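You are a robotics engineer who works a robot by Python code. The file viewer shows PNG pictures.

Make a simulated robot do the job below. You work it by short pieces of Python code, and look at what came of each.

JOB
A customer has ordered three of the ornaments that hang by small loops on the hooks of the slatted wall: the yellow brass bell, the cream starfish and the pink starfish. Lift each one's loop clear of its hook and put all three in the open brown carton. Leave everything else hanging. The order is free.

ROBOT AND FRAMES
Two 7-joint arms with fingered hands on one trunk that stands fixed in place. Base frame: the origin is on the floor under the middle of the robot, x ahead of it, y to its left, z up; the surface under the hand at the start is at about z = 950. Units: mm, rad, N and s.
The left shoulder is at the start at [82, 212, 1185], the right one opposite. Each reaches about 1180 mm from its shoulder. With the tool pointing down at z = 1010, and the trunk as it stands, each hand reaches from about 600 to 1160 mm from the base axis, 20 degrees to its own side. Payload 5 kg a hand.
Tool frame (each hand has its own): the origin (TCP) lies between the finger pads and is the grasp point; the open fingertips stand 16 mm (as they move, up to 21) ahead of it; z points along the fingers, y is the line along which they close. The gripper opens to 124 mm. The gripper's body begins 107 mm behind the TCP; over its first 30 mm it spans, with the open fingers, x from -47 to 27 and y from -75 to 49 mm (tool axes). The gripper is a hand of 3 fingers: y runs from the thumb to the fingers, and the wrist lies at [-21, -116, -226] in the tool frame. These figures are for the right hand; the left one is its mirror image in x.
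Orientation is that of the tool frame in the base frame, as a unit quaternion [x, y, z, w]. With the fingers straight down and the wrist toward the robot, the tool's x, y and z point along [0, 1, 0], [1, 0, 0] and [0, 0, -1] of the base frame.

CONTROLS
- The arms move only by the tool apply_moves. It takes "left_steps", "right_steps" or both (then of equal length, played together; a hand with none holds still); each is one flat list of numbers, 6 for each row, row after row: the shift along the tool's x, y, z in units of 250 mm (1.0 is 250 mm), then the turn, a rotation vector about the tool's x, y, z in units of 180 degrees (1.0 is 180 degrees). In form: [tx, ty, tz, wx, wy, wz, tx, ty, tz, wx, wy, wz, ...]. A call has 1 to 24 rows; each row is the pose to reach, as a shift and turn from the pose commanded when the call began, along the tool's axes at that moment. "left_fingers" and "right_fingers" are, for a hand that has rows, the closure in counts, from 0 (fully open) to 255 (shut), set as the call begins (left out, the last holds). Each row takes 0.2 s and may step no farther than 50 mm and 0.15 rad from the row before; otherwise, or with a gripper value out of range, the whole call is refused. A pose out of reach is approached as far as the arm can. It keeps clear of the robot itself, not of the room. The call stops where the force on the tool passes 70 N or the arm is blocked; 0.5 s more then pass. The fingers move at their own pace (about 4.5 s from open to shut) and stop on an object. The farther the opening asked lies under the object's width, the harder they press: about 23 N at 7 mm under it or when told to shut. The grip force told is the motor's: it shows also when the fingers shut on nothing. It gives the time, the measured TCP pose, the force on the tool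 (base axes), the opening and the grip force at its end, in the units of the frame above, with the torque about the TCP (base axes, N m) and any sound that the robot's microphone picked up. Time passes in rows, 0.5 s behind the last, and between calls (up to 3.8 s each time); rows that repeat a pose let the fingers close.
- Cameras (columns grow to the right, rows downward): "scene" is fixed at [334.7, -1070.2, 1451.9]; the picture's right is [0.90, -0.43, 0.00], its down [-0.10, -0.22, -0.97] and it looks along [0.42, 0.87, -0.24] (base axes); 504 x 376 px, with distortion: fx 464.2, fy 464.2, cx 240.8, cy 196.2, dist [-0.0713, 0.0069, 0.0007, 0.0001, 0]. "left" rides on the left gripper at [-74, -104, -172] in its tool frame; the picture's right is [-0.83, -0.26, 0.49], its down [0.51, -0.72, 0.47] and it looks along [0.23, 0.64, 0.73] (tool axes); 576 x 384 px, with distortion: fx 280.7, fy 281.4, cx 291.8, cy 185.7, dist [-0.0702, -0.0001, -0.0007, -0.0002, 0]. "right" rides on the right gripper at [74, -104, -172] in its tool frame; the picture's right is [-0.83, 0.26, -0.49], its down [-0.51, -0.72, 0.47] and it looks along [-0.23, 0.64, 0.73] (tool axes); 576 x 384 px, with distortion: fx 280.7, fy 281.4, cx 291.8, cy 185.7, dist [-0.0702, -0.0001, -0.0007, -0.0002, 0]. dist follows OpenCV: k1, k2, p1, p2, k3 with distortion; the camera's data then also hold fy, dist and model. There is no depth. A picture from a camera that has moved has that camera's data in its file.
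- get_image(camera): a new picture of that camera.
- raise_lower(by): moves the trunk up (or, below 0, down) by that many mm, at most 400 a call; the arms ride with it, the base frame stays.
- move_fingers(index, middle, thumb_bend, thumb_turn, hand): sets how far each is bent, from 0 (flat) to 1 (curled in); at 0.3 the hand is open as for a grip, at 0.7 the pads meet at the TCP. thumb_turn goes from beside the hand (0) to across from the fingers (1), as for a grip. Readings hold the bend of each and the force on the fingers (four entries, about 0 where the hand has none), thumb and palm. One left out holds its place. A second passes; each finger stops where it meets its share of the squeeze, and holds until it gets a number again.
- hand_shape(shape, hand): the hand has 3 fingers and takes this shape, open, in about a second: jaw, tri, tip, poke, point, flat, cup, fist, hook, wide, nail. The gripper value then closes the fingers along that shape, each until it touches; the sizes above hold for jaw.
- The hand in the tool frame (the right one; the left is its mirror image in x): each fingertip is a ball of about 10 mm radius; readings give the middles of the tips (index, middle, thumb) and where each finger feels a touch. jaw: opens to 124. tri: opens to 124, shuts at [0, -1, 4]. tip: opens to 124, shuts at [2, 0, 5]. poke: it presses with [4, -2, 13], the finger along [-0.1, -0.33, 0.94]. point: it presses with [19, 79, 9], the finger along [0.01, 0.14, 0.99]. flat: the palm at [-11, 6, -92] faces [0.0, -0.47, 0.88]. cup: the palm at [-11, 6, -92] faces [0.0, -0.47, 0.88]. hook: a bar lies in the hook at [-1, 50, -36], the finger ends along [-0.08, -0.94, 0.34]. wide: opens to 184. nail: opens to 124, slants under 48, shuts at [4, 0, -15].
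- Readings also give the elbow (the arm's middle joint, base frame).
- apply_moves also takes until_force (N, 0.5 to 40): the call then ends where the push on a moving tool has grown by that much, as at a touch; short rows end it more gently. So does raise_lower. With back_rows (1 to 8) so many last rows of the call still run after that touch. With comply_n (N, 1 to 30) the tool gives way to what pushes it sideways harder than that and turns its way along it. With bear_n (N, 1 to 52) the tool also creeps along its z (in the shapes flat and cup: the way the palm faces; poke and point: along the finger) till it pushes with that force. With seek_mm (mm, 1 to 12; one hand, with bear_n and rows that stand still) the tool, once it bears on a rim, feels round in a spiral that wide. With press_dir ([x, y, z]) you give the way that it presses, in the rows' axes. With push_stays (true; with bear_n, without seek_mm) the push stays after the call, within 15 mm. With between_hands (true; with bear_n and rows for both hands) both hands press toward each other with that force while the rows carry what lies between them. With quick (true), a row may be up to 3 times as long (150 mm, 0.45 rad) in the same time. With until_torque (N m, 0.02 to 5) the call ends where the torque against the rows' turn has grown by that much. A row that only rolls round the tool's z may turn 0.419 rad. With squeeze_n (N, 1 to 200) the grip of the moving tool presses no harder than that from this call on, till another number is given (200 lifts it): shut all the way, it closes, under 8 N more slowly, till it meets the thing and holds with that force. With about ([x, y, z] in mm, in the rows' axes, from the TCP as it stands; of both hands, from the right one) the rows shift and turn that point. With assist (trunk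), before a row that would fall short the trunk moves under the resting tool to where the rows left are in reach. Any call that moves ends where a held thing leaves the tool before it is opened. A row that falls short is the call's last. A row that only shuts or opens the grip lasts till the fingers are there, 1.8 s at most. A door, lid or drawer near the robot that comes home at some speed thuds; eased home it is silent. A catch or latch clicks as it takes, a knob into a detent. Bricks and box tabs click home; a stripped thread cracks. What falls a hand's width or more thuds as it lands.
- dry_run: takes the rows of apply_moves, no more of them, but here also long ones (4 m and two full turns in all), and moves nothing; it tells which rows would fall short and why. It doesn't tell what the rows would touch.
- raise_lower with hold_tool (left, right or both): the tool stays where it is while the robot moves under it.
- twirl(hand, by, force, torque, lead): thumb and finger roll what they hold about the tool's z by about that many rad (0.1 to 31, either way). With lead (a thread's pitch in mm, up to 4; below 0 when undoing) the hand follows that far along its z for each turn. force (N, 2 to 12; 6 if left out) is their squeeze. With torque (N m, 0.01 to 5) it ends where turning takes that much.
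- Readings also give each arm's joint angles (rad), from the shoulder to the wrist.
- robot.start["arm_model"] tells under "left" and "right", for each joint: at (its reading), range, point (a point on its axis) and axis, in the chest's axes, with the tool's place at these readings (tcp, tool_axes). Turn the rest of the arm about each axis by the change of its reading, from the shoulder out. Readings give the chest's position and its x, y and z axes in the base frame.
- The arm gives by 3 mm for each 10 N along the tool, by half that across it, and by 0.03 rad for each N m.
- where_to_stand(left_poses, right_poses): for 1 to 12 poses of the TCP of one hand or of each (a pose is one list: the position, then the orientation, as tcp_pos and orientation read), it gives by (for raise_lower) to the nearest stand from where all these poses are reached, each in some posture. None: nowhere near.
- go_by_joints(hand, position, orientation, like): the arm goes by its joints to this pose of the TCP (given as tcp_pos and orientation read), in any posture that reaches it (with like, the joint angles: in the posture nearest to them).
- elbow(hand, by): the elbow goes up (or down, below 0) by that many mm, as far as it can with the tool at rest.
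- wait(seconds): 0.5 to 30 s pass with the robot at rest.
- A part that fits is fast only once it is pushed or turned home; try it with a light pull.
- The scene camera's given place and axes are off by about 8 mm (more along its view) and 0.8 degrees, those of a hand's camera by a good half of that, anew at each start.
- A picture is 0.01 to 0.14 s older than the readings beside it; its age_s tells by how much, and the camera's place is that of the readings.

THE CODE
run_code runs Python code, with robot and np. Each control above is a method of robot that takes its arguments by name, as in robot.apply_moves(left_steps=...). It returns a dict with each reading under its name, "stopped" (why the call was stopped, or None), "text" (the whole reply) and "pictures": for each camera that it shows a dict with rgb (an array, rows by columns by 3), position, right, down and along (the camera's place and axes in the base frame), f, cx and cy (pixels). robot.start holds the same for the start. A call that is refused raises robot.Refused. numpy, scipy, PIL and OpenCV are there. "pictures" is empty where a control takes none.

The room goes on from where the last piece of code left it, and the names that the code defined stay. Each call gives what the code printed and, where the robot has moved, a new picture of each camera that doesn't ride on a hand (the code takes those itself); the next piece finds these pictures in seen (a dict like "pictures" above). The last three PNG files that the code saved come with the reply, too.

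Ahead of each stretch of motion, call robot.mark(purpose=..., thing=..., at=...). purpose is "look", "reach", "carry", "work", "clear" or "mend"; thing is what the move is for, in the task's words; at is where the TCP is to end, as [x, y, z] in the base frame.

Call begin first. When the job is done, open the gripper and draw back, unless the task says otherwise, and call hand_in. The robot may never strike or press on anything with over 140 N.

Request:
begin()

```text
The code runs in /workdir/runs/start0.
time_s: 0.0
left_tcp_pos: [599.6, 52.1, 1450.2]
left_orientation: [0.707, 0.707, 0.001, 0.001]
left_ft_force: [-0.5, -0.1, 0.0]
left_wrist_torque: [0.0, 0.01, 0.0]
left_gripper_width: 123.9
left_grasp_force: 0.0
left_shape: jaw
left_bend: [0.3, 0.3, 0.3, 0.97]
left_finger forces: [0.1, 0.0, 0.0, 0.0, 0.1, 0.0]
left_fingertips: [[-9.5, 71.0, 3.6], [15.6, 70.6, 4.8], [-0.5, -72.2, 1.9]]
left_joint angles: [2.634, 0.534, -1.079, 1.74, -1.609, 2.011, -1.97]
left_elbow: [447.1, 426.4, 1410.7]
right_tcp_pos: [549.0, -539.6, 1336.6]
right_orientation: [0.708, 0.706, 0.0, 0.001]
right_ft_force: [-0.1, 0.3, -0.4]
right_wrist_torque: [0.01, 0.01, 0.0]
right_gripper_width: 123.6
right_grasp_force: 0.1
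right_shape: jaw
right_bend: [0.3, 0.3, 0.3, 0.97]
right_finger forces: [0.0, 0.1, 0.0, 0.0, 0.0, 0.1]
right_fingertips: [[8.7, 71.6, 3.7], [-15.8, 72.1, 4.7], [-0.1, -71.8, 2.1]]
right_joint angles: [0.892, 1.894, 0.234, 1.819, 1.855, -1.426, 0.312]
right_elbow: [61.8, -660.8, 1347.4]
trunk travel left (down, up): [-379.0, 184.0]
chest position: [65.0, 0.6, 1195.8]
chest axes: [[0.8573, -0.0002, -0.5148], [0.0002, 1.0, 0.0], [0.5148, -0.0001, 0.8573]]
at 0 s; pictures: scene
```

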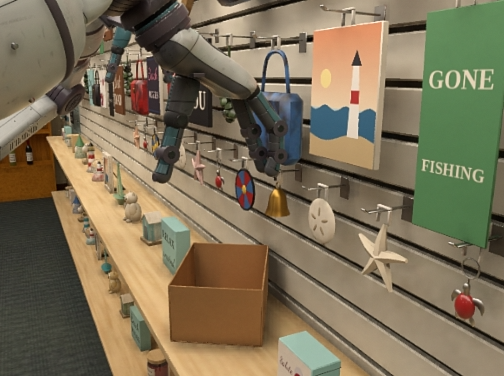

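```python
from PIL import Image
import json
print(robot.start.keys())
print(robot.start['arm_model'])
P={}
for c in ['scene','left','right']:
    r=robot.get_image(camera=c)
    p=r['pictures'][c]
    P[c]=p
    print(c,{k:v for k,v in p.items() if k!='rgb'})
    im=Image.fromarray(p['rgb']); im=im.resize((im.width*3,im.height*3),Image.LANCZOS); im.save(c+'0.png')
```

```text
dict_keys(['stopped', 'text', 'time_s', 'left_tcp_pos', 'left_orientation', 'left_ft_force', 'left_wrist_torque', 'left_gripper_width', 'left_grasp_force', 'left_shape', 'left_bend', 'left_finger forces', 'left_fingertips', 'left_joint angles', 'left_elbow', 'right_tcp_pos', 'right_orientation', 'right_ft_force', 'right_wrist_torque', 'right_gripper_width', 'right_grasp_force', 'right_shape', 'right_bend', 'right_finger forces', 'right_fingertips', 'right_joint angles', 'right_elbow', 'trunk travel left (down, up)', 'chest position', 'chest axes', 'pictures', 'arm_model'])
{'left': {'at': [2.63318, 0.5339, -1.07879, 1.7394, -1.60989, 2.00992, -1.97013], 'range': [[-1.15192, 2.96706], [-0.40143, 2.56563], [-2.56563, 2.56563], [0.03491, 2.51327], [-2.86234, 2.86234], [-2.00713, 2.00713], [-3.00197, 3.00197]], 'point': [[20.0, 127.9, 0.0], [20.0, 211.7, 0.0], [80.1, 284.8, 107.9], [213.5, 427.9, 382.1], [190.1, 323.6, 481.2], [111.4, 73.3, 627.3], [162.4, 73.3, 606.7]], 'axis': [[0.0, -1.0, 0.0], [-0.8735, 0.0, 0.4867], [-0.419, -0.5088, -0.752], [0.8869, -0.4067, -0.219], [0.262, 0.8334, -0.4866], [0.3455, 0.3898, 0.8536], [-0.927, 0.0002, 0.3751]], 'slides': [False, False, False, False, False, False, False], 'tcp': [326.8, 51.9, 493.6], 'tool_axes': [[-0.0002, 1.0, -0.0011], [0.8574, 0.0007, 0.5146], [0.5146, -0.0008, -0.8574]]}, 'right': {'at': [0.89221, 1.89438, 0.23422, 1.81828, 1.85459, -1.42628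, 0.31311], 'range': [[-1.15192, 2.96706], [-0.40143, 2.56563], [-2.56563, 2.56563], [0.03491, 2.51327], [-2.86234, 2.86234], [-2.00713, 2.00713], [-3.00197, 3.00197]], 'point': [[20.0, -128.0, 0.0], [20.0, -211.7, 0.0], [-15.5, -347.8, 28.6], [-82.7, -662.7, 127.6], [-18.7, -652.1, 258.2], [127.4, -560.9, 504.2], [178.4, -560.9, 483.6]], 'axis': [[0.0, -1.0, 0.0], [-0.6276, 0.0, -0.7785], [-0.2475, -0.9481, 0.1995], [-0.8637, 0.3093, 0.3981], [0.4864, 0.3038, 0.8192], [0.1147, -0.9517, 0.2848], [0.9272, -0.0004, -0.3745]], 'slides': [False, False, False, False, False, False, False], 'tcp': [342.8, -539.6, 370.6], 'tool_axes': [[0.0007, 1.0, 0.0009], [0.8571, -0.0011, 0.5151], [0.5151, 0.0004, -0.8571]]}}
scene {'position': array([  334.7, -1070.2,  1451.9]), 'right': array([ 0.9006, -0.4347,  0.    ]), 'down': array([-0.1039, -0.2152, -0.971 ]), 'along': array([ 0.4221,  0.8745, -0.2389]), 'f': 464.2, 'cx': 240.8, 'cy': 196.2, 'fy': 464.2, 'dist': array([-0.0713,  0.0069,  0.0007,  0.0001,  0.    ]), 'model': 'radial', 'age_s': 0.068}
left {'position': array([ 495.4,  -21.7, 1623.7]), 'right': array([-0.2601, -0.8306, -0.4926]), 'down': array([-0.7217,  0.506 , -0.4722]), 'along': array([ 0.6415,  0.2327, -0.731 ]), 'f': 280.7, 'cx': 291.8, 'cy': 185.7, 'fy': 281.4, 'dist': array([-0.0702, -0.0001, -0.0007, -0.0002,  0.    ]), 'model': 'radial', 'age_s': 0.037}
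right {'position': array([ 446.3, -465.7, 1508.9]), 'right': array([ 0.262 , -0.8308,  0.491 ]), 'down': array([-0.7213, -0.5066, -0.4723]), 'along': array([ 0.6411, -0.2304, -0.732 ]), 'f': 280.7, 'cx': 291.8, 'cy': 185.7, 'fy': 281.4, 'dist': array([-0.0702, -0.0001, -0.0007, -0.0002,  0.    ]), 'model': 'radial', 'age_s': 0.033}
at 0 s; pictures: scene0.png, left0.png, right0.png
```

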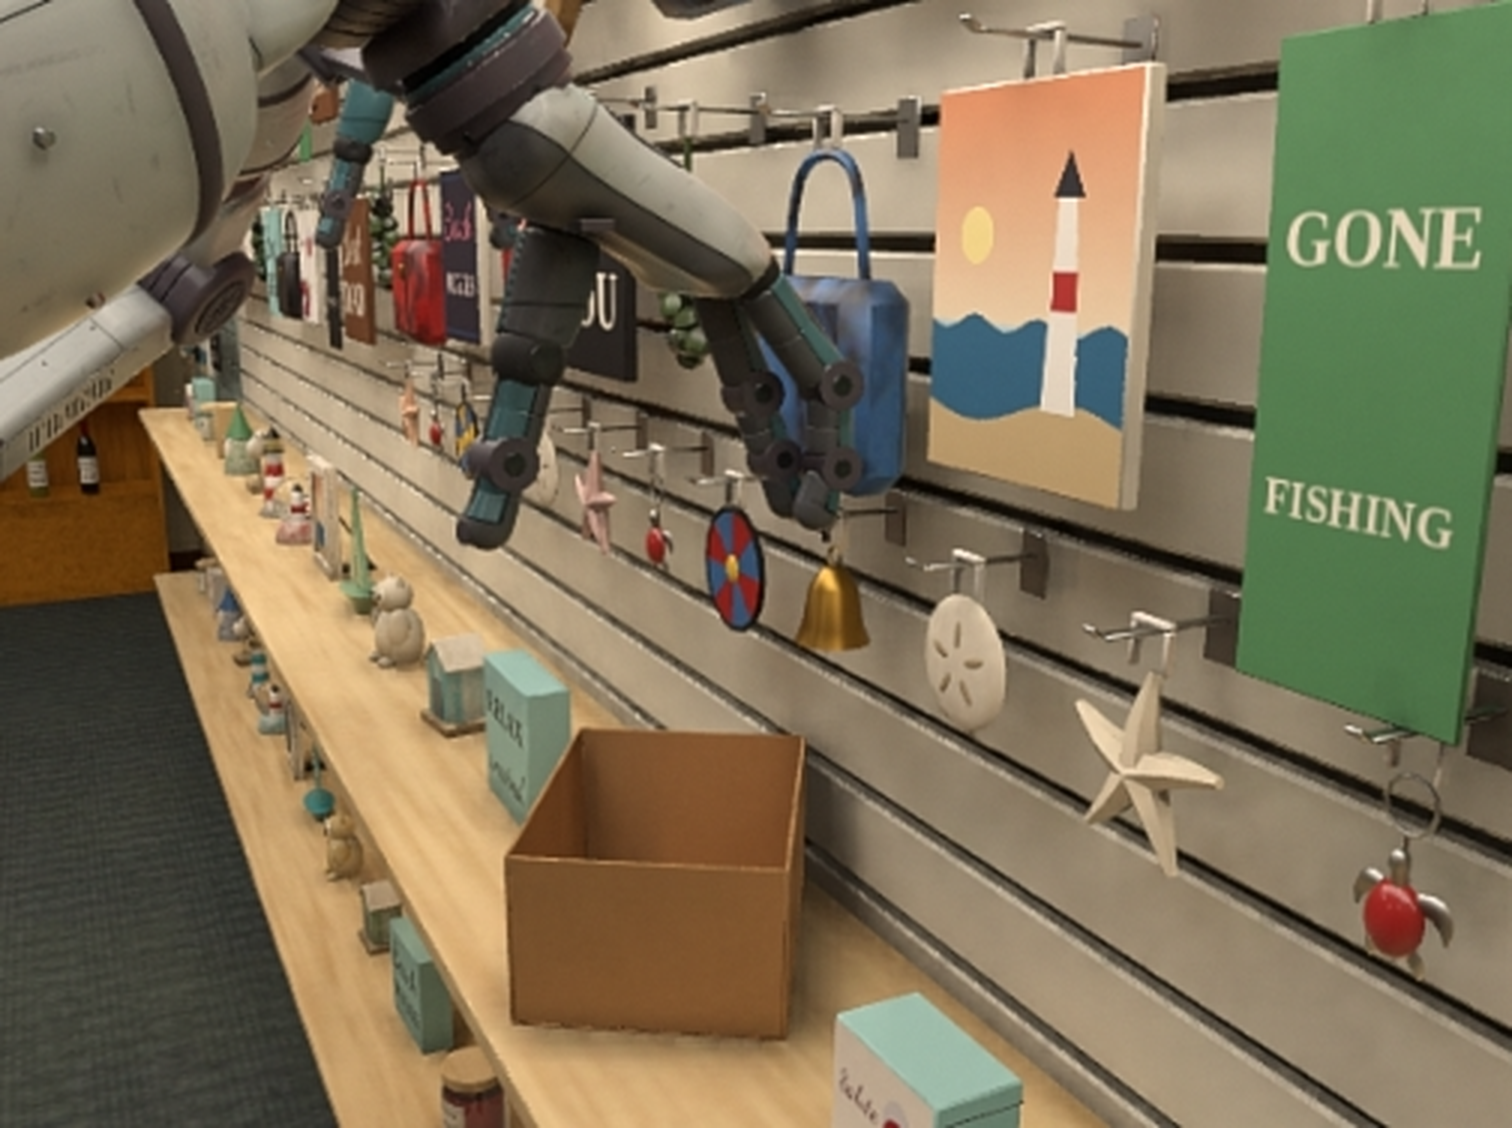

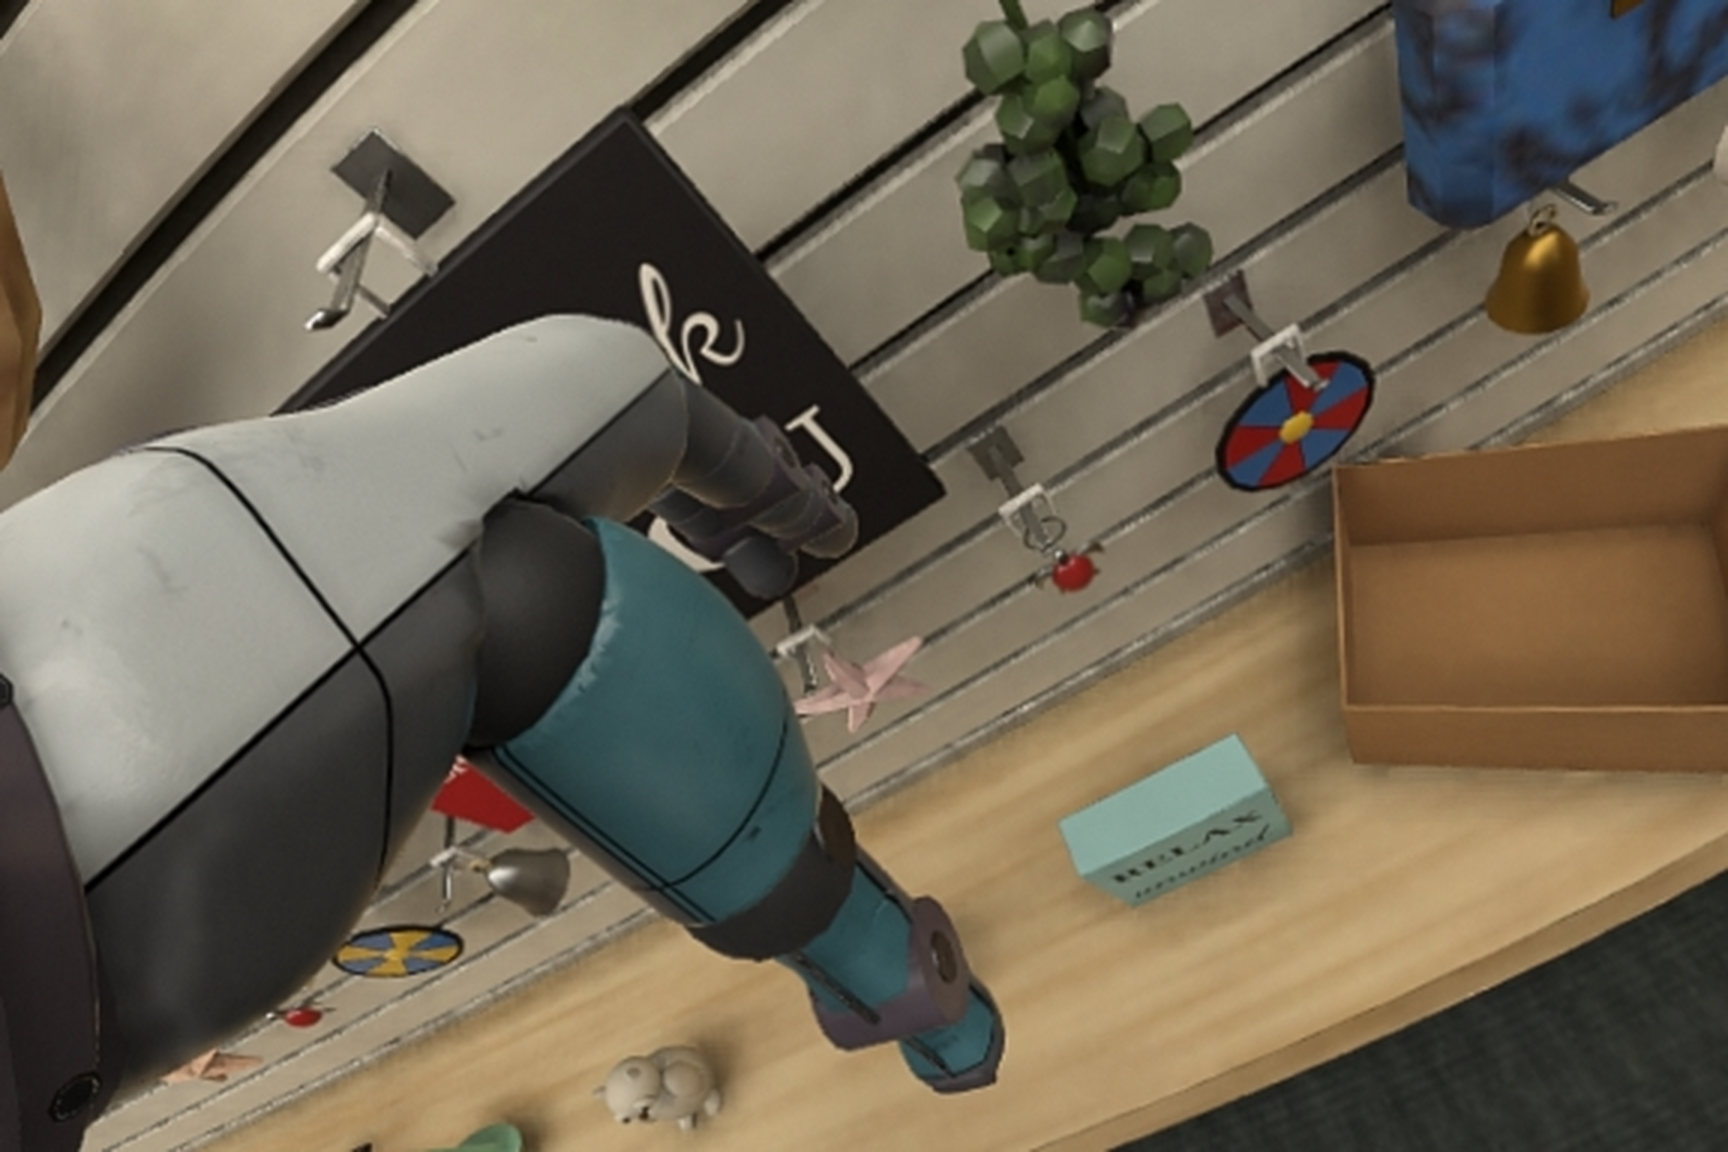

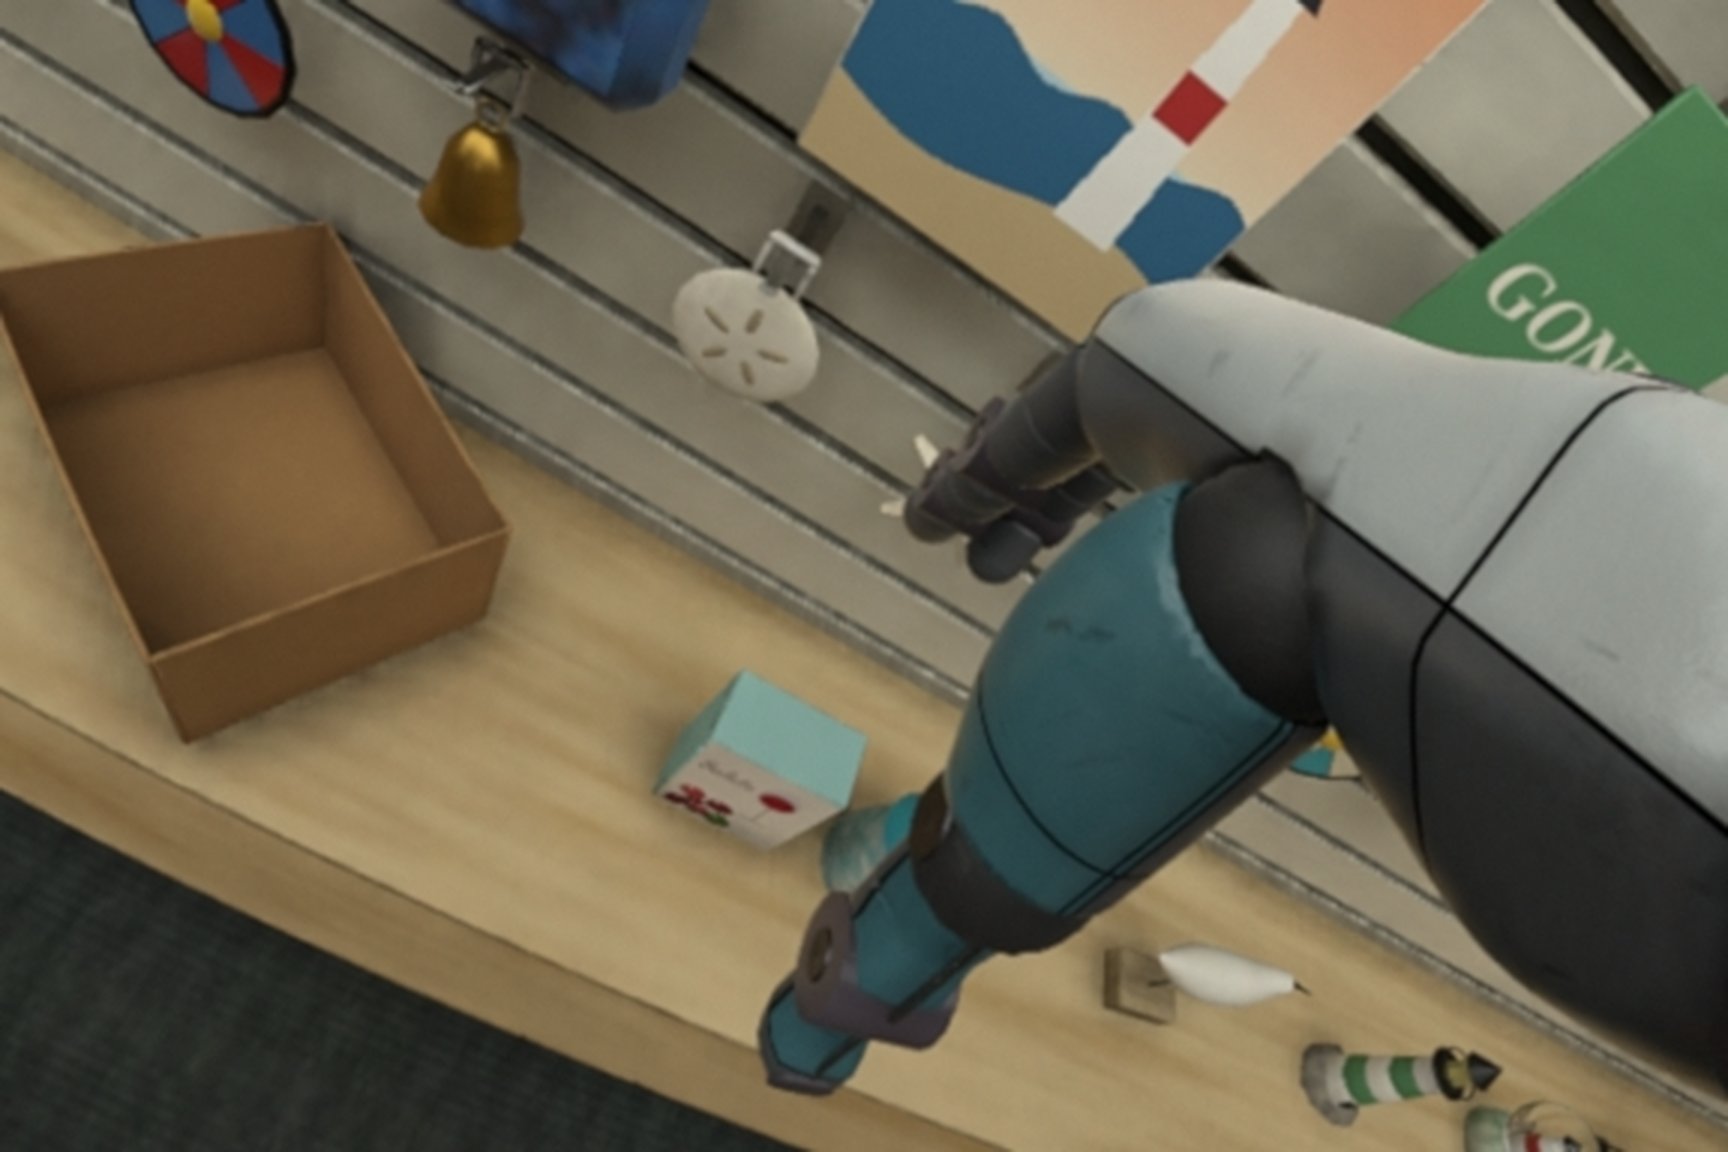

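```python
import cv2
from scipy.spatial.transform import Rotation as Rot
from PIL import ImageDraw
np.set_printoptions(precision=3,suppress=True,linewidth=160)
def K(p): return np.array([[p['f'],0,p['cx']],[0,p.get('fy',p['f']),p['cy']],[0,0,1.]])
def CR(p): return np.array([p['right'],p['down'],p['along']],float)
def ray(p,u,v):
    n=cv2.undistortPointsIter(np.array([[[u,v]]],float),K(p),np.array(p['dist'],float),None,None,(3,100,1e-9))[0,0]
    d=CR(p).T@np.array([n[0],n[1],1.]); return np.array(p['position'],float),d/np.linalg.norm(d)
def proj(p,X):
    X=np.atleast_2d(np.array(X,float)); c=(X-np.array(p['position']))@CR(p).T
    uv,_=cv2.projectPoints(c,np.zeros(3),np.zeros(3),K(p),np.array(p['dist'],float)); return uv[:,0]
def tri(obs):
    A=np.zeros((3,3));b=np.zeros(3)
    for p,u,v in obs:
        o,d=ray(p,u,v); M=np.eye(3)-np.outer(d,d); A+=M;b+=M@o
    X=np.linalg.solve(A,b)
    return X,[ (proj(p,X)[0]-[u,v]).round(1) for p,u,v in obs]
def hit(p,u,v,ax,val):
    o,d=ray(p,u,v); return o+d*(val-o[ax])/d[ax]
def crop(p,box,s,name,pts=None,grid=10):
    x0,y0,x1,y1=box
    im=Image.fromarray(p['rgb']).crop(box).resize(((x1-x0)*s,(y1-y0)*s),Image.BICUBIC)
    d=ImageDraw.Draw(im)
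    if grid:
        for x in range((x0//grid+1)*grid,x1,grid):
            X=(x-x0+.5)*s; d.line([X,0,X,8],fill='yellow'); d.text((X+2,8),str(x),fill='yellow')
            for y in range((y0//grid+1)*grid,y1,grid):
                Y=(y-y0+.5)*s; d.ellipse([X-1,Y-1,X+1,Y+1],fill='cyan')
        for y in range((y0//grid+1)*grid,y1,grid):
            Y=(y-y0+.5)*s; d.line([0,Y,8,Y],fill='yellow'); d.text((10,Y-4),str(y),fill='yellow')
    if pts is not None:
        for u,v in proj(p,pts):
            X=(u-x0+.5)*s;Y=(v-y0+.5)*s; d.ellipse([X-3,Y-3,X+3,Y+3],outline='lime')
    im.save(name)
crop(P['scene'],(330,180,450,310),10,'a.png')
crop(P['scene'],(240,150,360,260),10,'b.png')
crop(P['scene'],(170,120,270,220),12,'c.png')
```

```text
at 0 s; pictures: a.png, b.png, c.png
```

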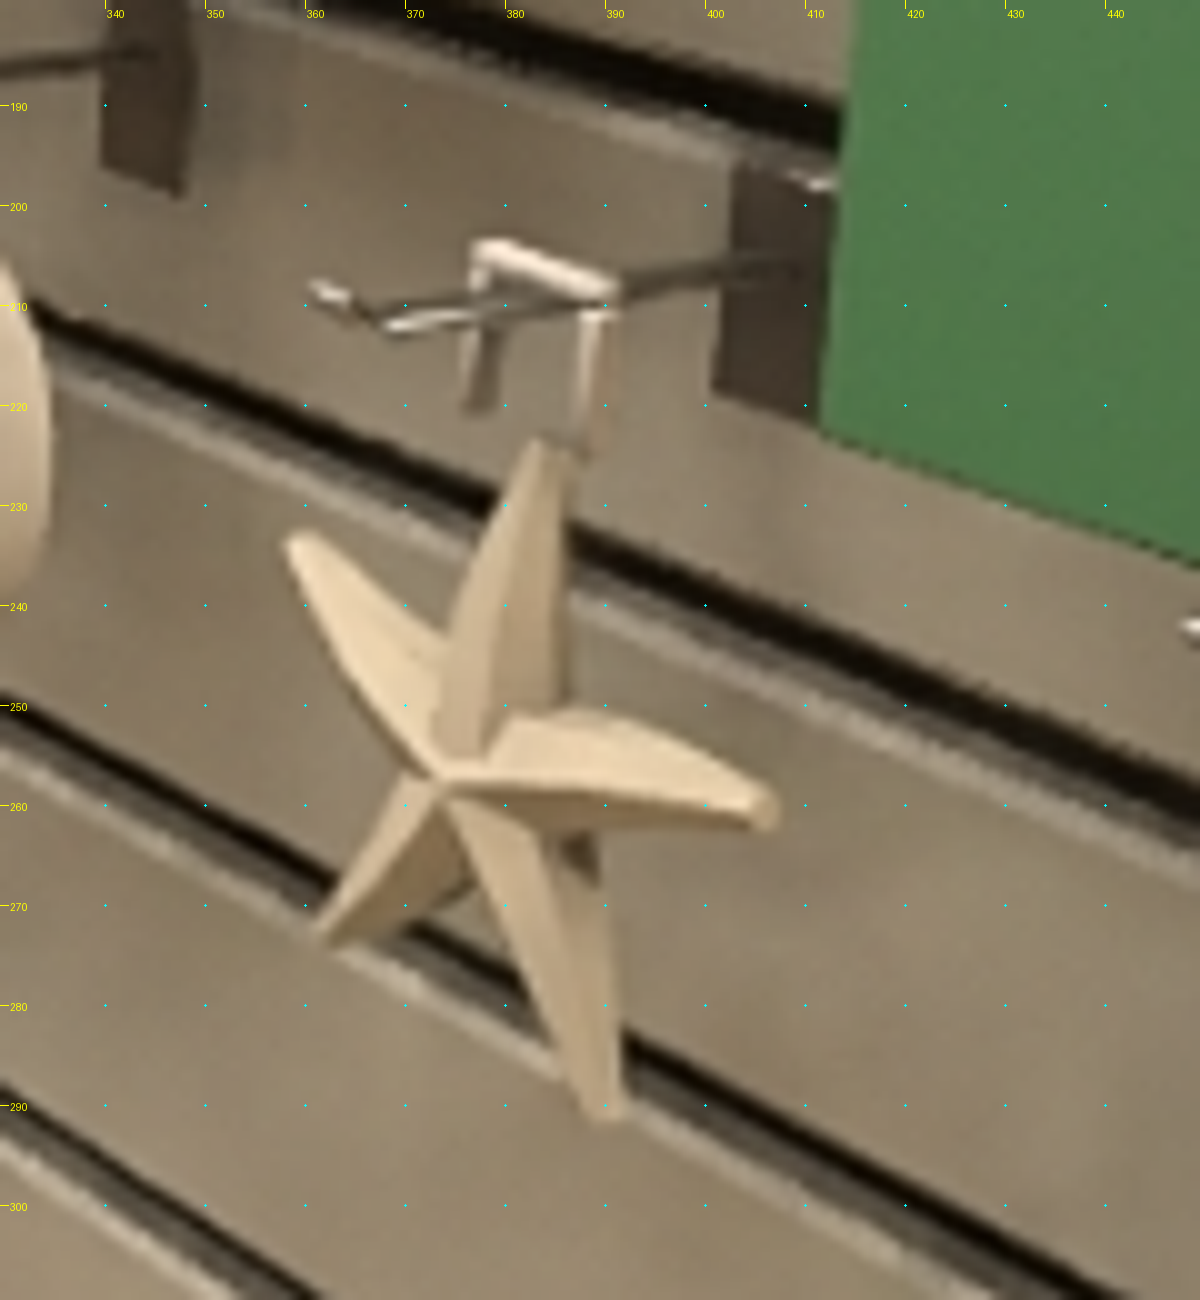

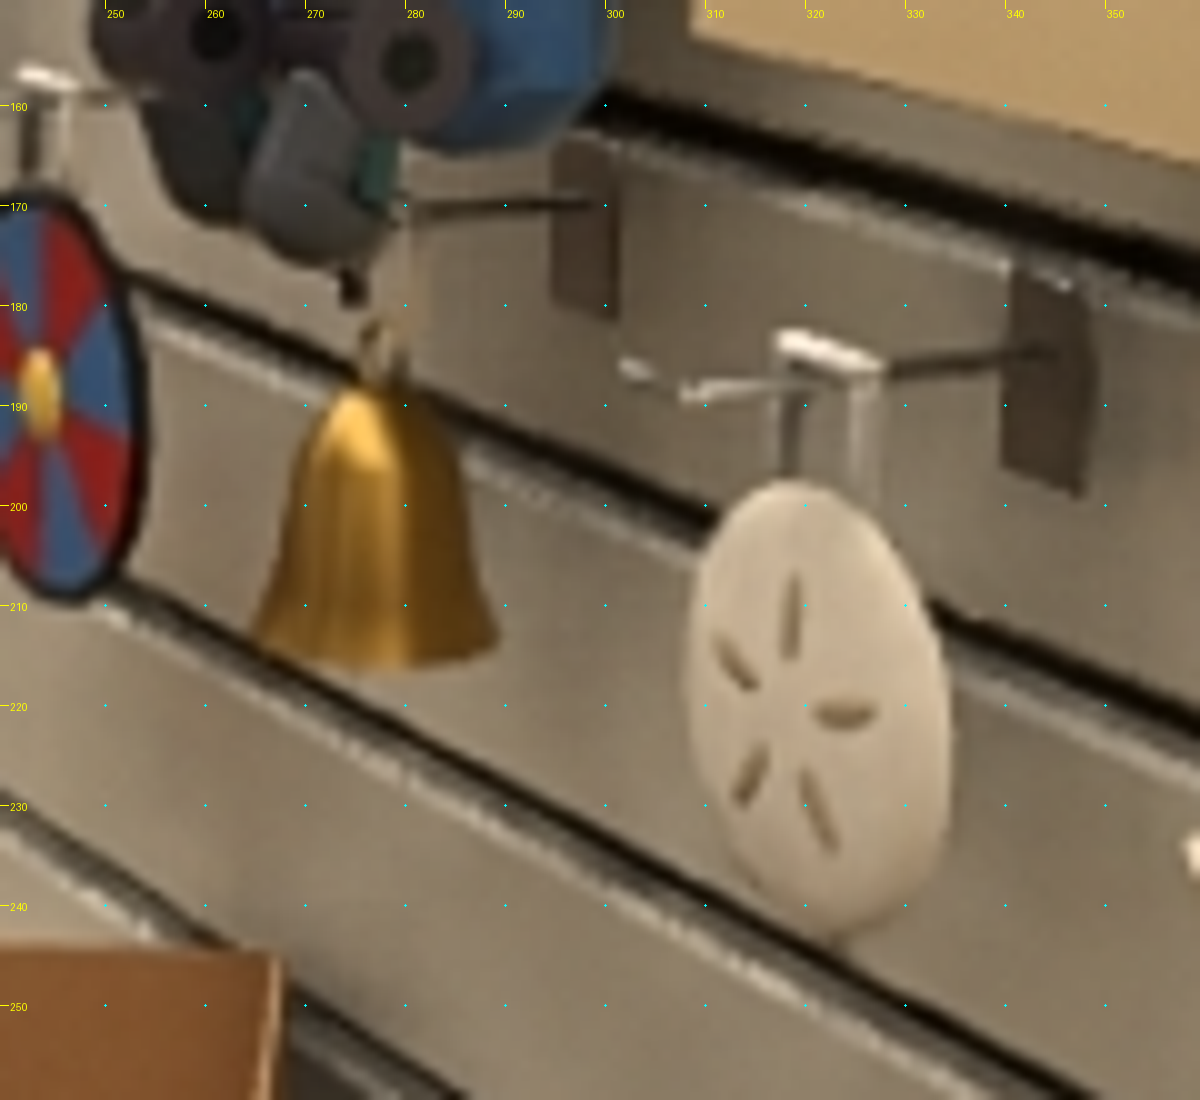

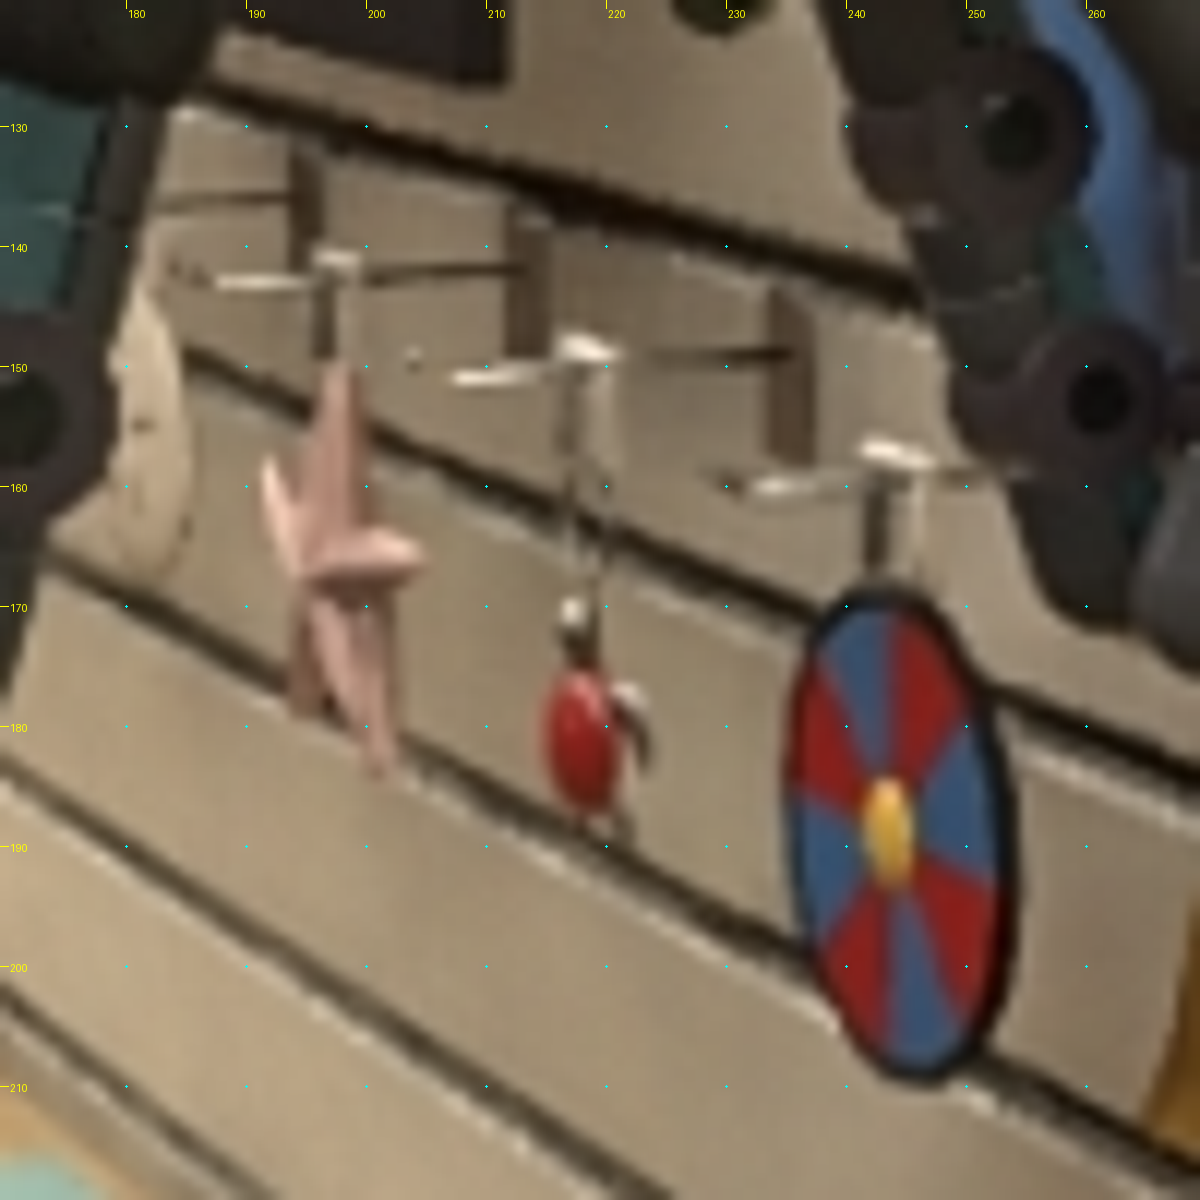

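```python
crop(P['left'],(240,130,380,260),9,'a.png')
crop(P['left'],(390,40,560,180),8,'b.png')
crop(P['right'],(120,0,320,180),7,'c.png')
```

```text
at 0 s; pictures: a.png, b.png, c.png
```

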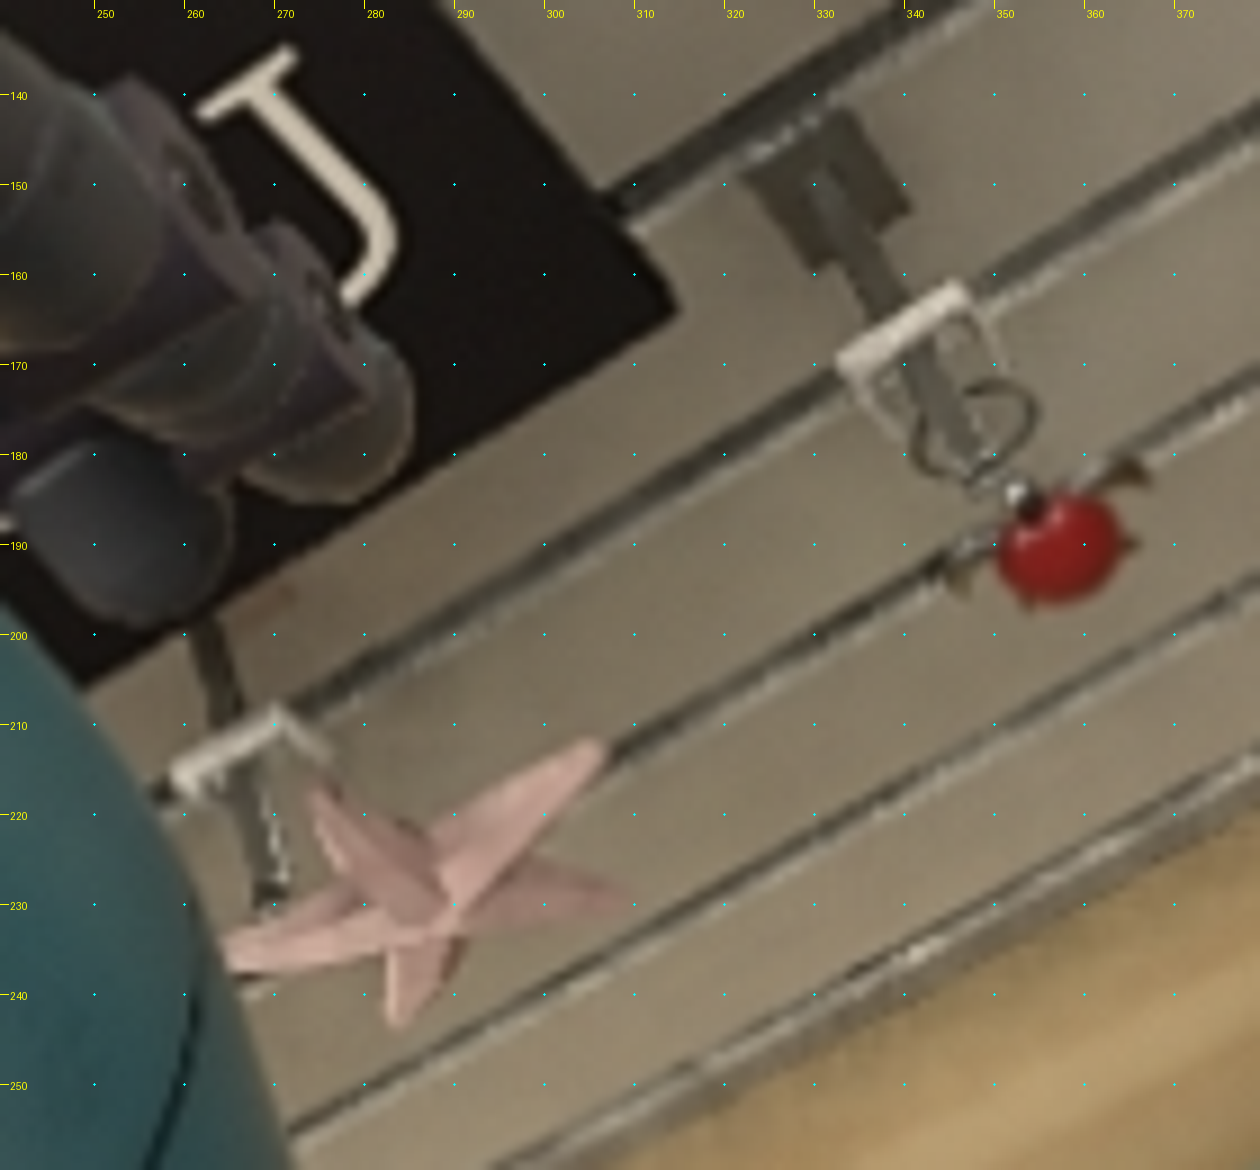

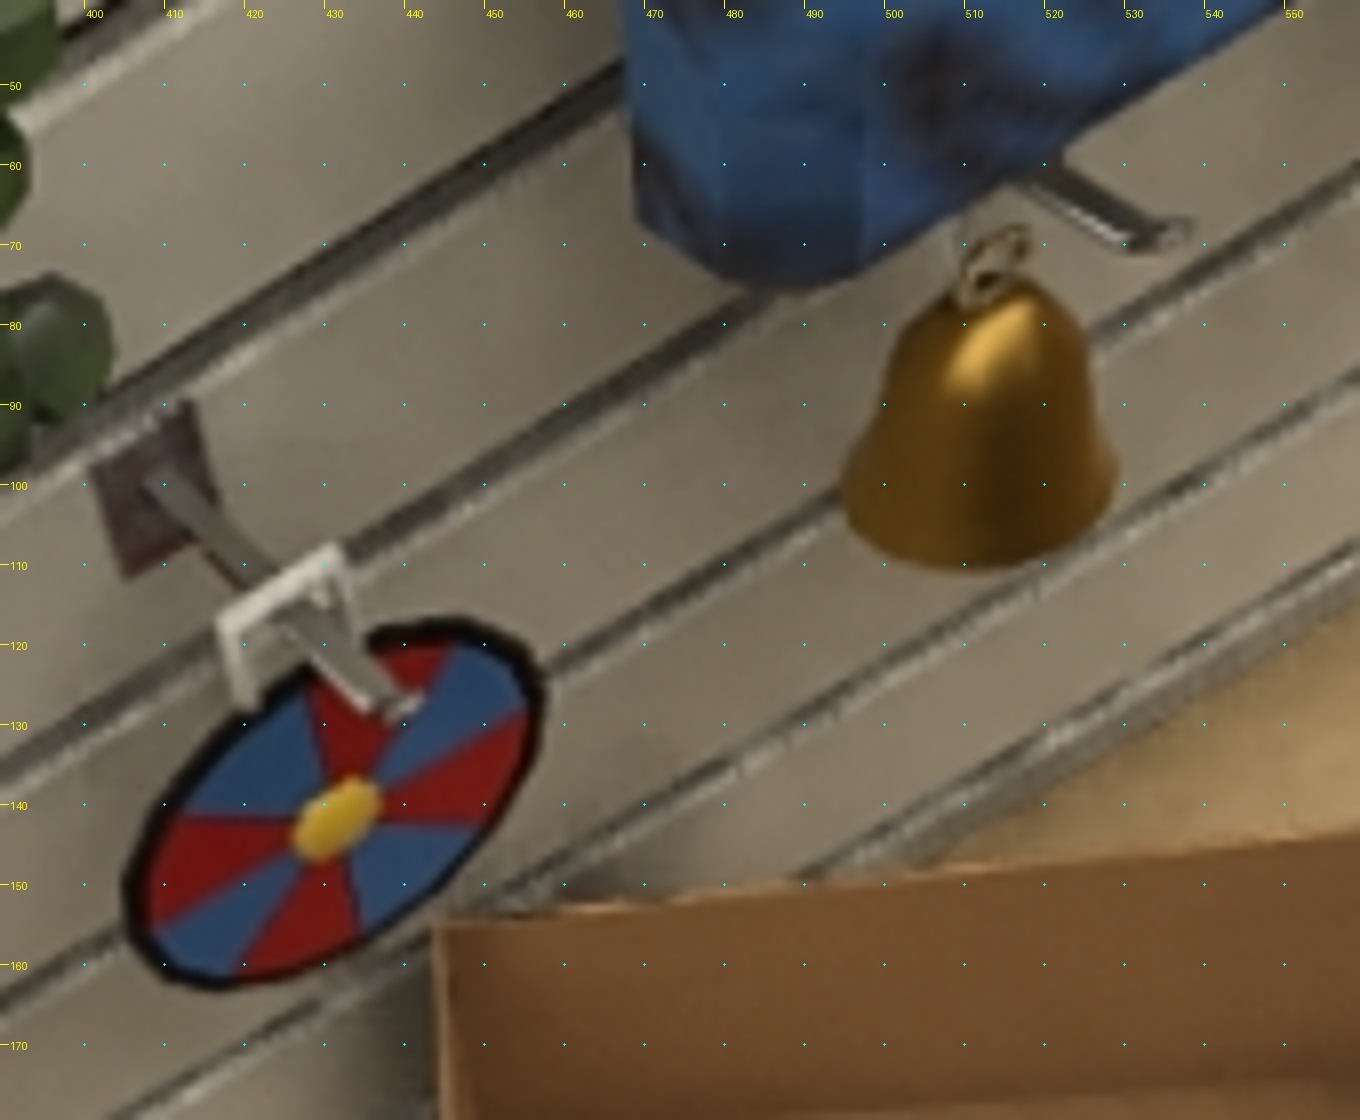

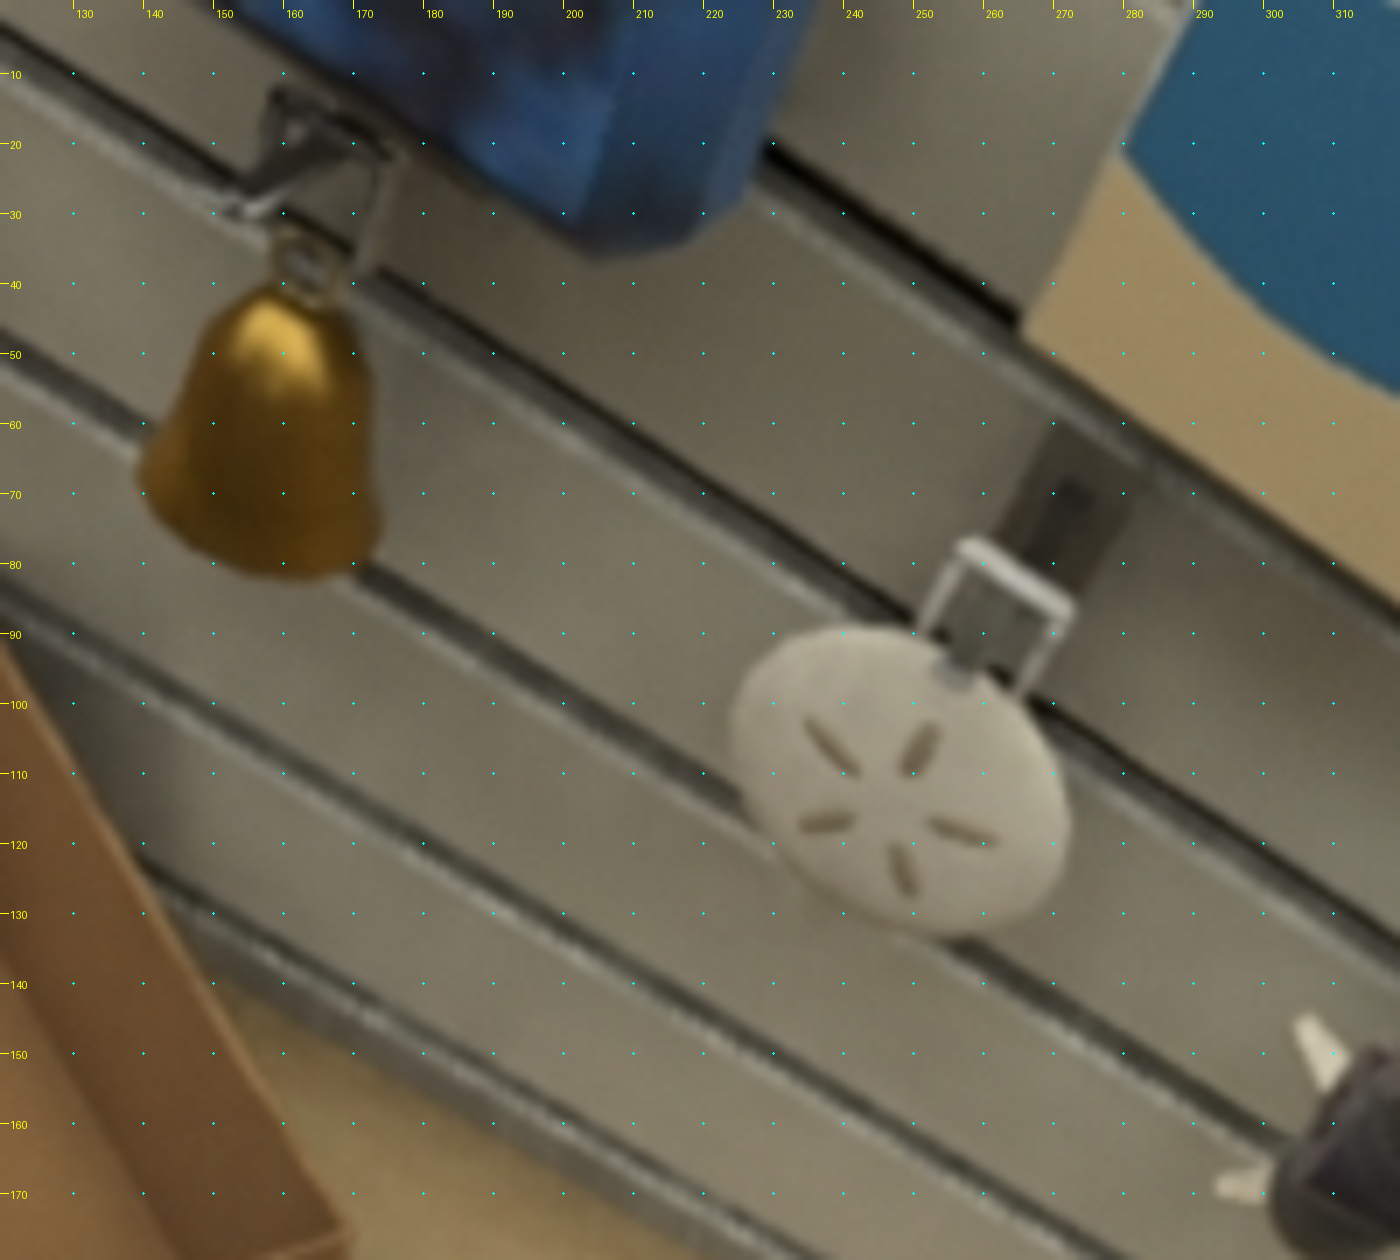

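```python
S,L,R=P['scene'],P['left'],P['right']
pts={
'disc_c':[(S,243.4,188.6),(L,431.6,141.8),(R,67.5,5)],
'bell_ring':[(S,277.7,185),(L,513.7,72.5),(R,163,37)],
'dollar_loopL':[(S,318,183.5),(R,257.7,77)],
'dollar_loopR':[(S,326.5,186),(R,272,86.5)],
'dollar_c':[(S,318.3,220.5),(R,246.3,115)],
'dollar_hooktip':[(S,302,185.8),(R,256,96)],
'dollar_base':[(S,344.5,184.8),(R,273,70)],
'cream_armL':[(S,359,233.5),(R,306,145)],
'cream_legL':[(S,361.5,273.5),(R,293.5,169)],
'pink_c':[(S,194.7,167),(L,289.5,231.7)],
'pink_armR':[(S,204.3,166),(L,305.8,212.3)],
'pink_armL':[(S,191.8,157.5),(L,264.3,235.5)],
'pink_legR':[(S,201,184),(L,310,229.3)],
'pink_legL':[(S,194.5,179),(L,283.7,243)],
'pink_top':[(S,197.7,150),(L,274.7,217.3)],
'pink_loop':[(S,197.6,141.3),(L,264.7,212.5)],
'turtle':[(S,218,181.5),(L,357,190.3)],
'turtle_loop':[(S,218.5,148.5),(L,340,166)],
'turtle_base':[(S,235,149),(L,330.5,149)],
'disc_loop':[(S,244,157.3),(L,424,113)],
}
for k,o in pts.items():
    X,e=tri(o); print(k,X.round(1),e)
crop(S,(155,230,285,360),9,'a.png')
crop(L,(430,125,576,270),8,'b.png')
crop(R,(0,60,190,260),6,'c.png')
```

```text
disc_c [ 783.7 -149.1 1209.8] [array([-0.9,  3.3]), array([ 1.2, -2.6]), array([-2.2, -4.9])]
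bell_ring [ 787.3 -297.5 1249.1] [array([-0.5,  2.9]), array([ 1.6, -2. ]), array([-1.1, -4. ])]
dollar_loopL [ 780.9 -440.3 1284.1] [array([-1.1,  1.4]), array([ 1.5, -1.7])]
dollar_loopR [ 781.8 -463.  1284.1] [array([-1.2,  1.6]), array([ 1.6, -1.8])]
dollar_c [ 774.6 -452.7 1222.9] [array([-1.7,  1.7]), array([ 1.9, -2. ])]
dollar_hooktip [ 740.8 -452.6 1286.7] [array([-1.1,  1.4]), array([ 1.6, -1.7])]
dollar_base [ 827.5 -451.4 1278.7] [array([-1.4,  1.9]), array([ 1.9, -2.1])]
cream_armL [ 779.7 -553.2 1230.7] [array([-0.8,  0.9]), array([ 0.8, -0.9])]
cream_legL [ 779.2 -565.4 1171.1] [array([-0.9,  0.8]), array([ 0.7, -0.8])]
pink_c [ 768.9  140.8 1217.7] [array([-2.2,  1.2]), array([-1.1, -3.9])]
pink_armR [ 781.2   96.5 1226.7] [array([-2.1,  1.3]), array([-1.1, -3.6])]
pink_armL [ 775.5  181.9 1238. ] [array([-2.3,  1.3]), array([-1.1, -4. ])]
pink_legR [ 778.4  116.3 1173.4] [array([-1.9,  1. ]), array([-0.9, -3.1])]
pink_legL [ 780.1  176.5 1175.8] [array([-2.3,  1.2]), array([-1. , -3.7])]
pink_top [ 778.9  140.4 1264.5] [array([-2.2,  1.4]), array([-1.2, -4.2])]
pink_loop [ 780.7  145.2 1287.9] [array([-2.3,  1.5]), array([-1.3, -4.5])]
turtle [ 782.2    0.7 1202.5] [array([-1.7,  1.1]), array([-0.9, -2.8])]
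turtle_loop [ 783.4    0.5 1285.8] [array([-2.1,  1.6]), array([-1.3, -4.1])]
turtle_base [ 829.7    1.1 1281.2] [array([-2. ,  1.8]), array([-1.3, -3.9])]
disc_loop [ 785.4 -144.6 1284.9] [array([-1.6,  1.5]), array([-1. , -3.2])]
at 0 s; pictures: a.png, b.png, c.png
```

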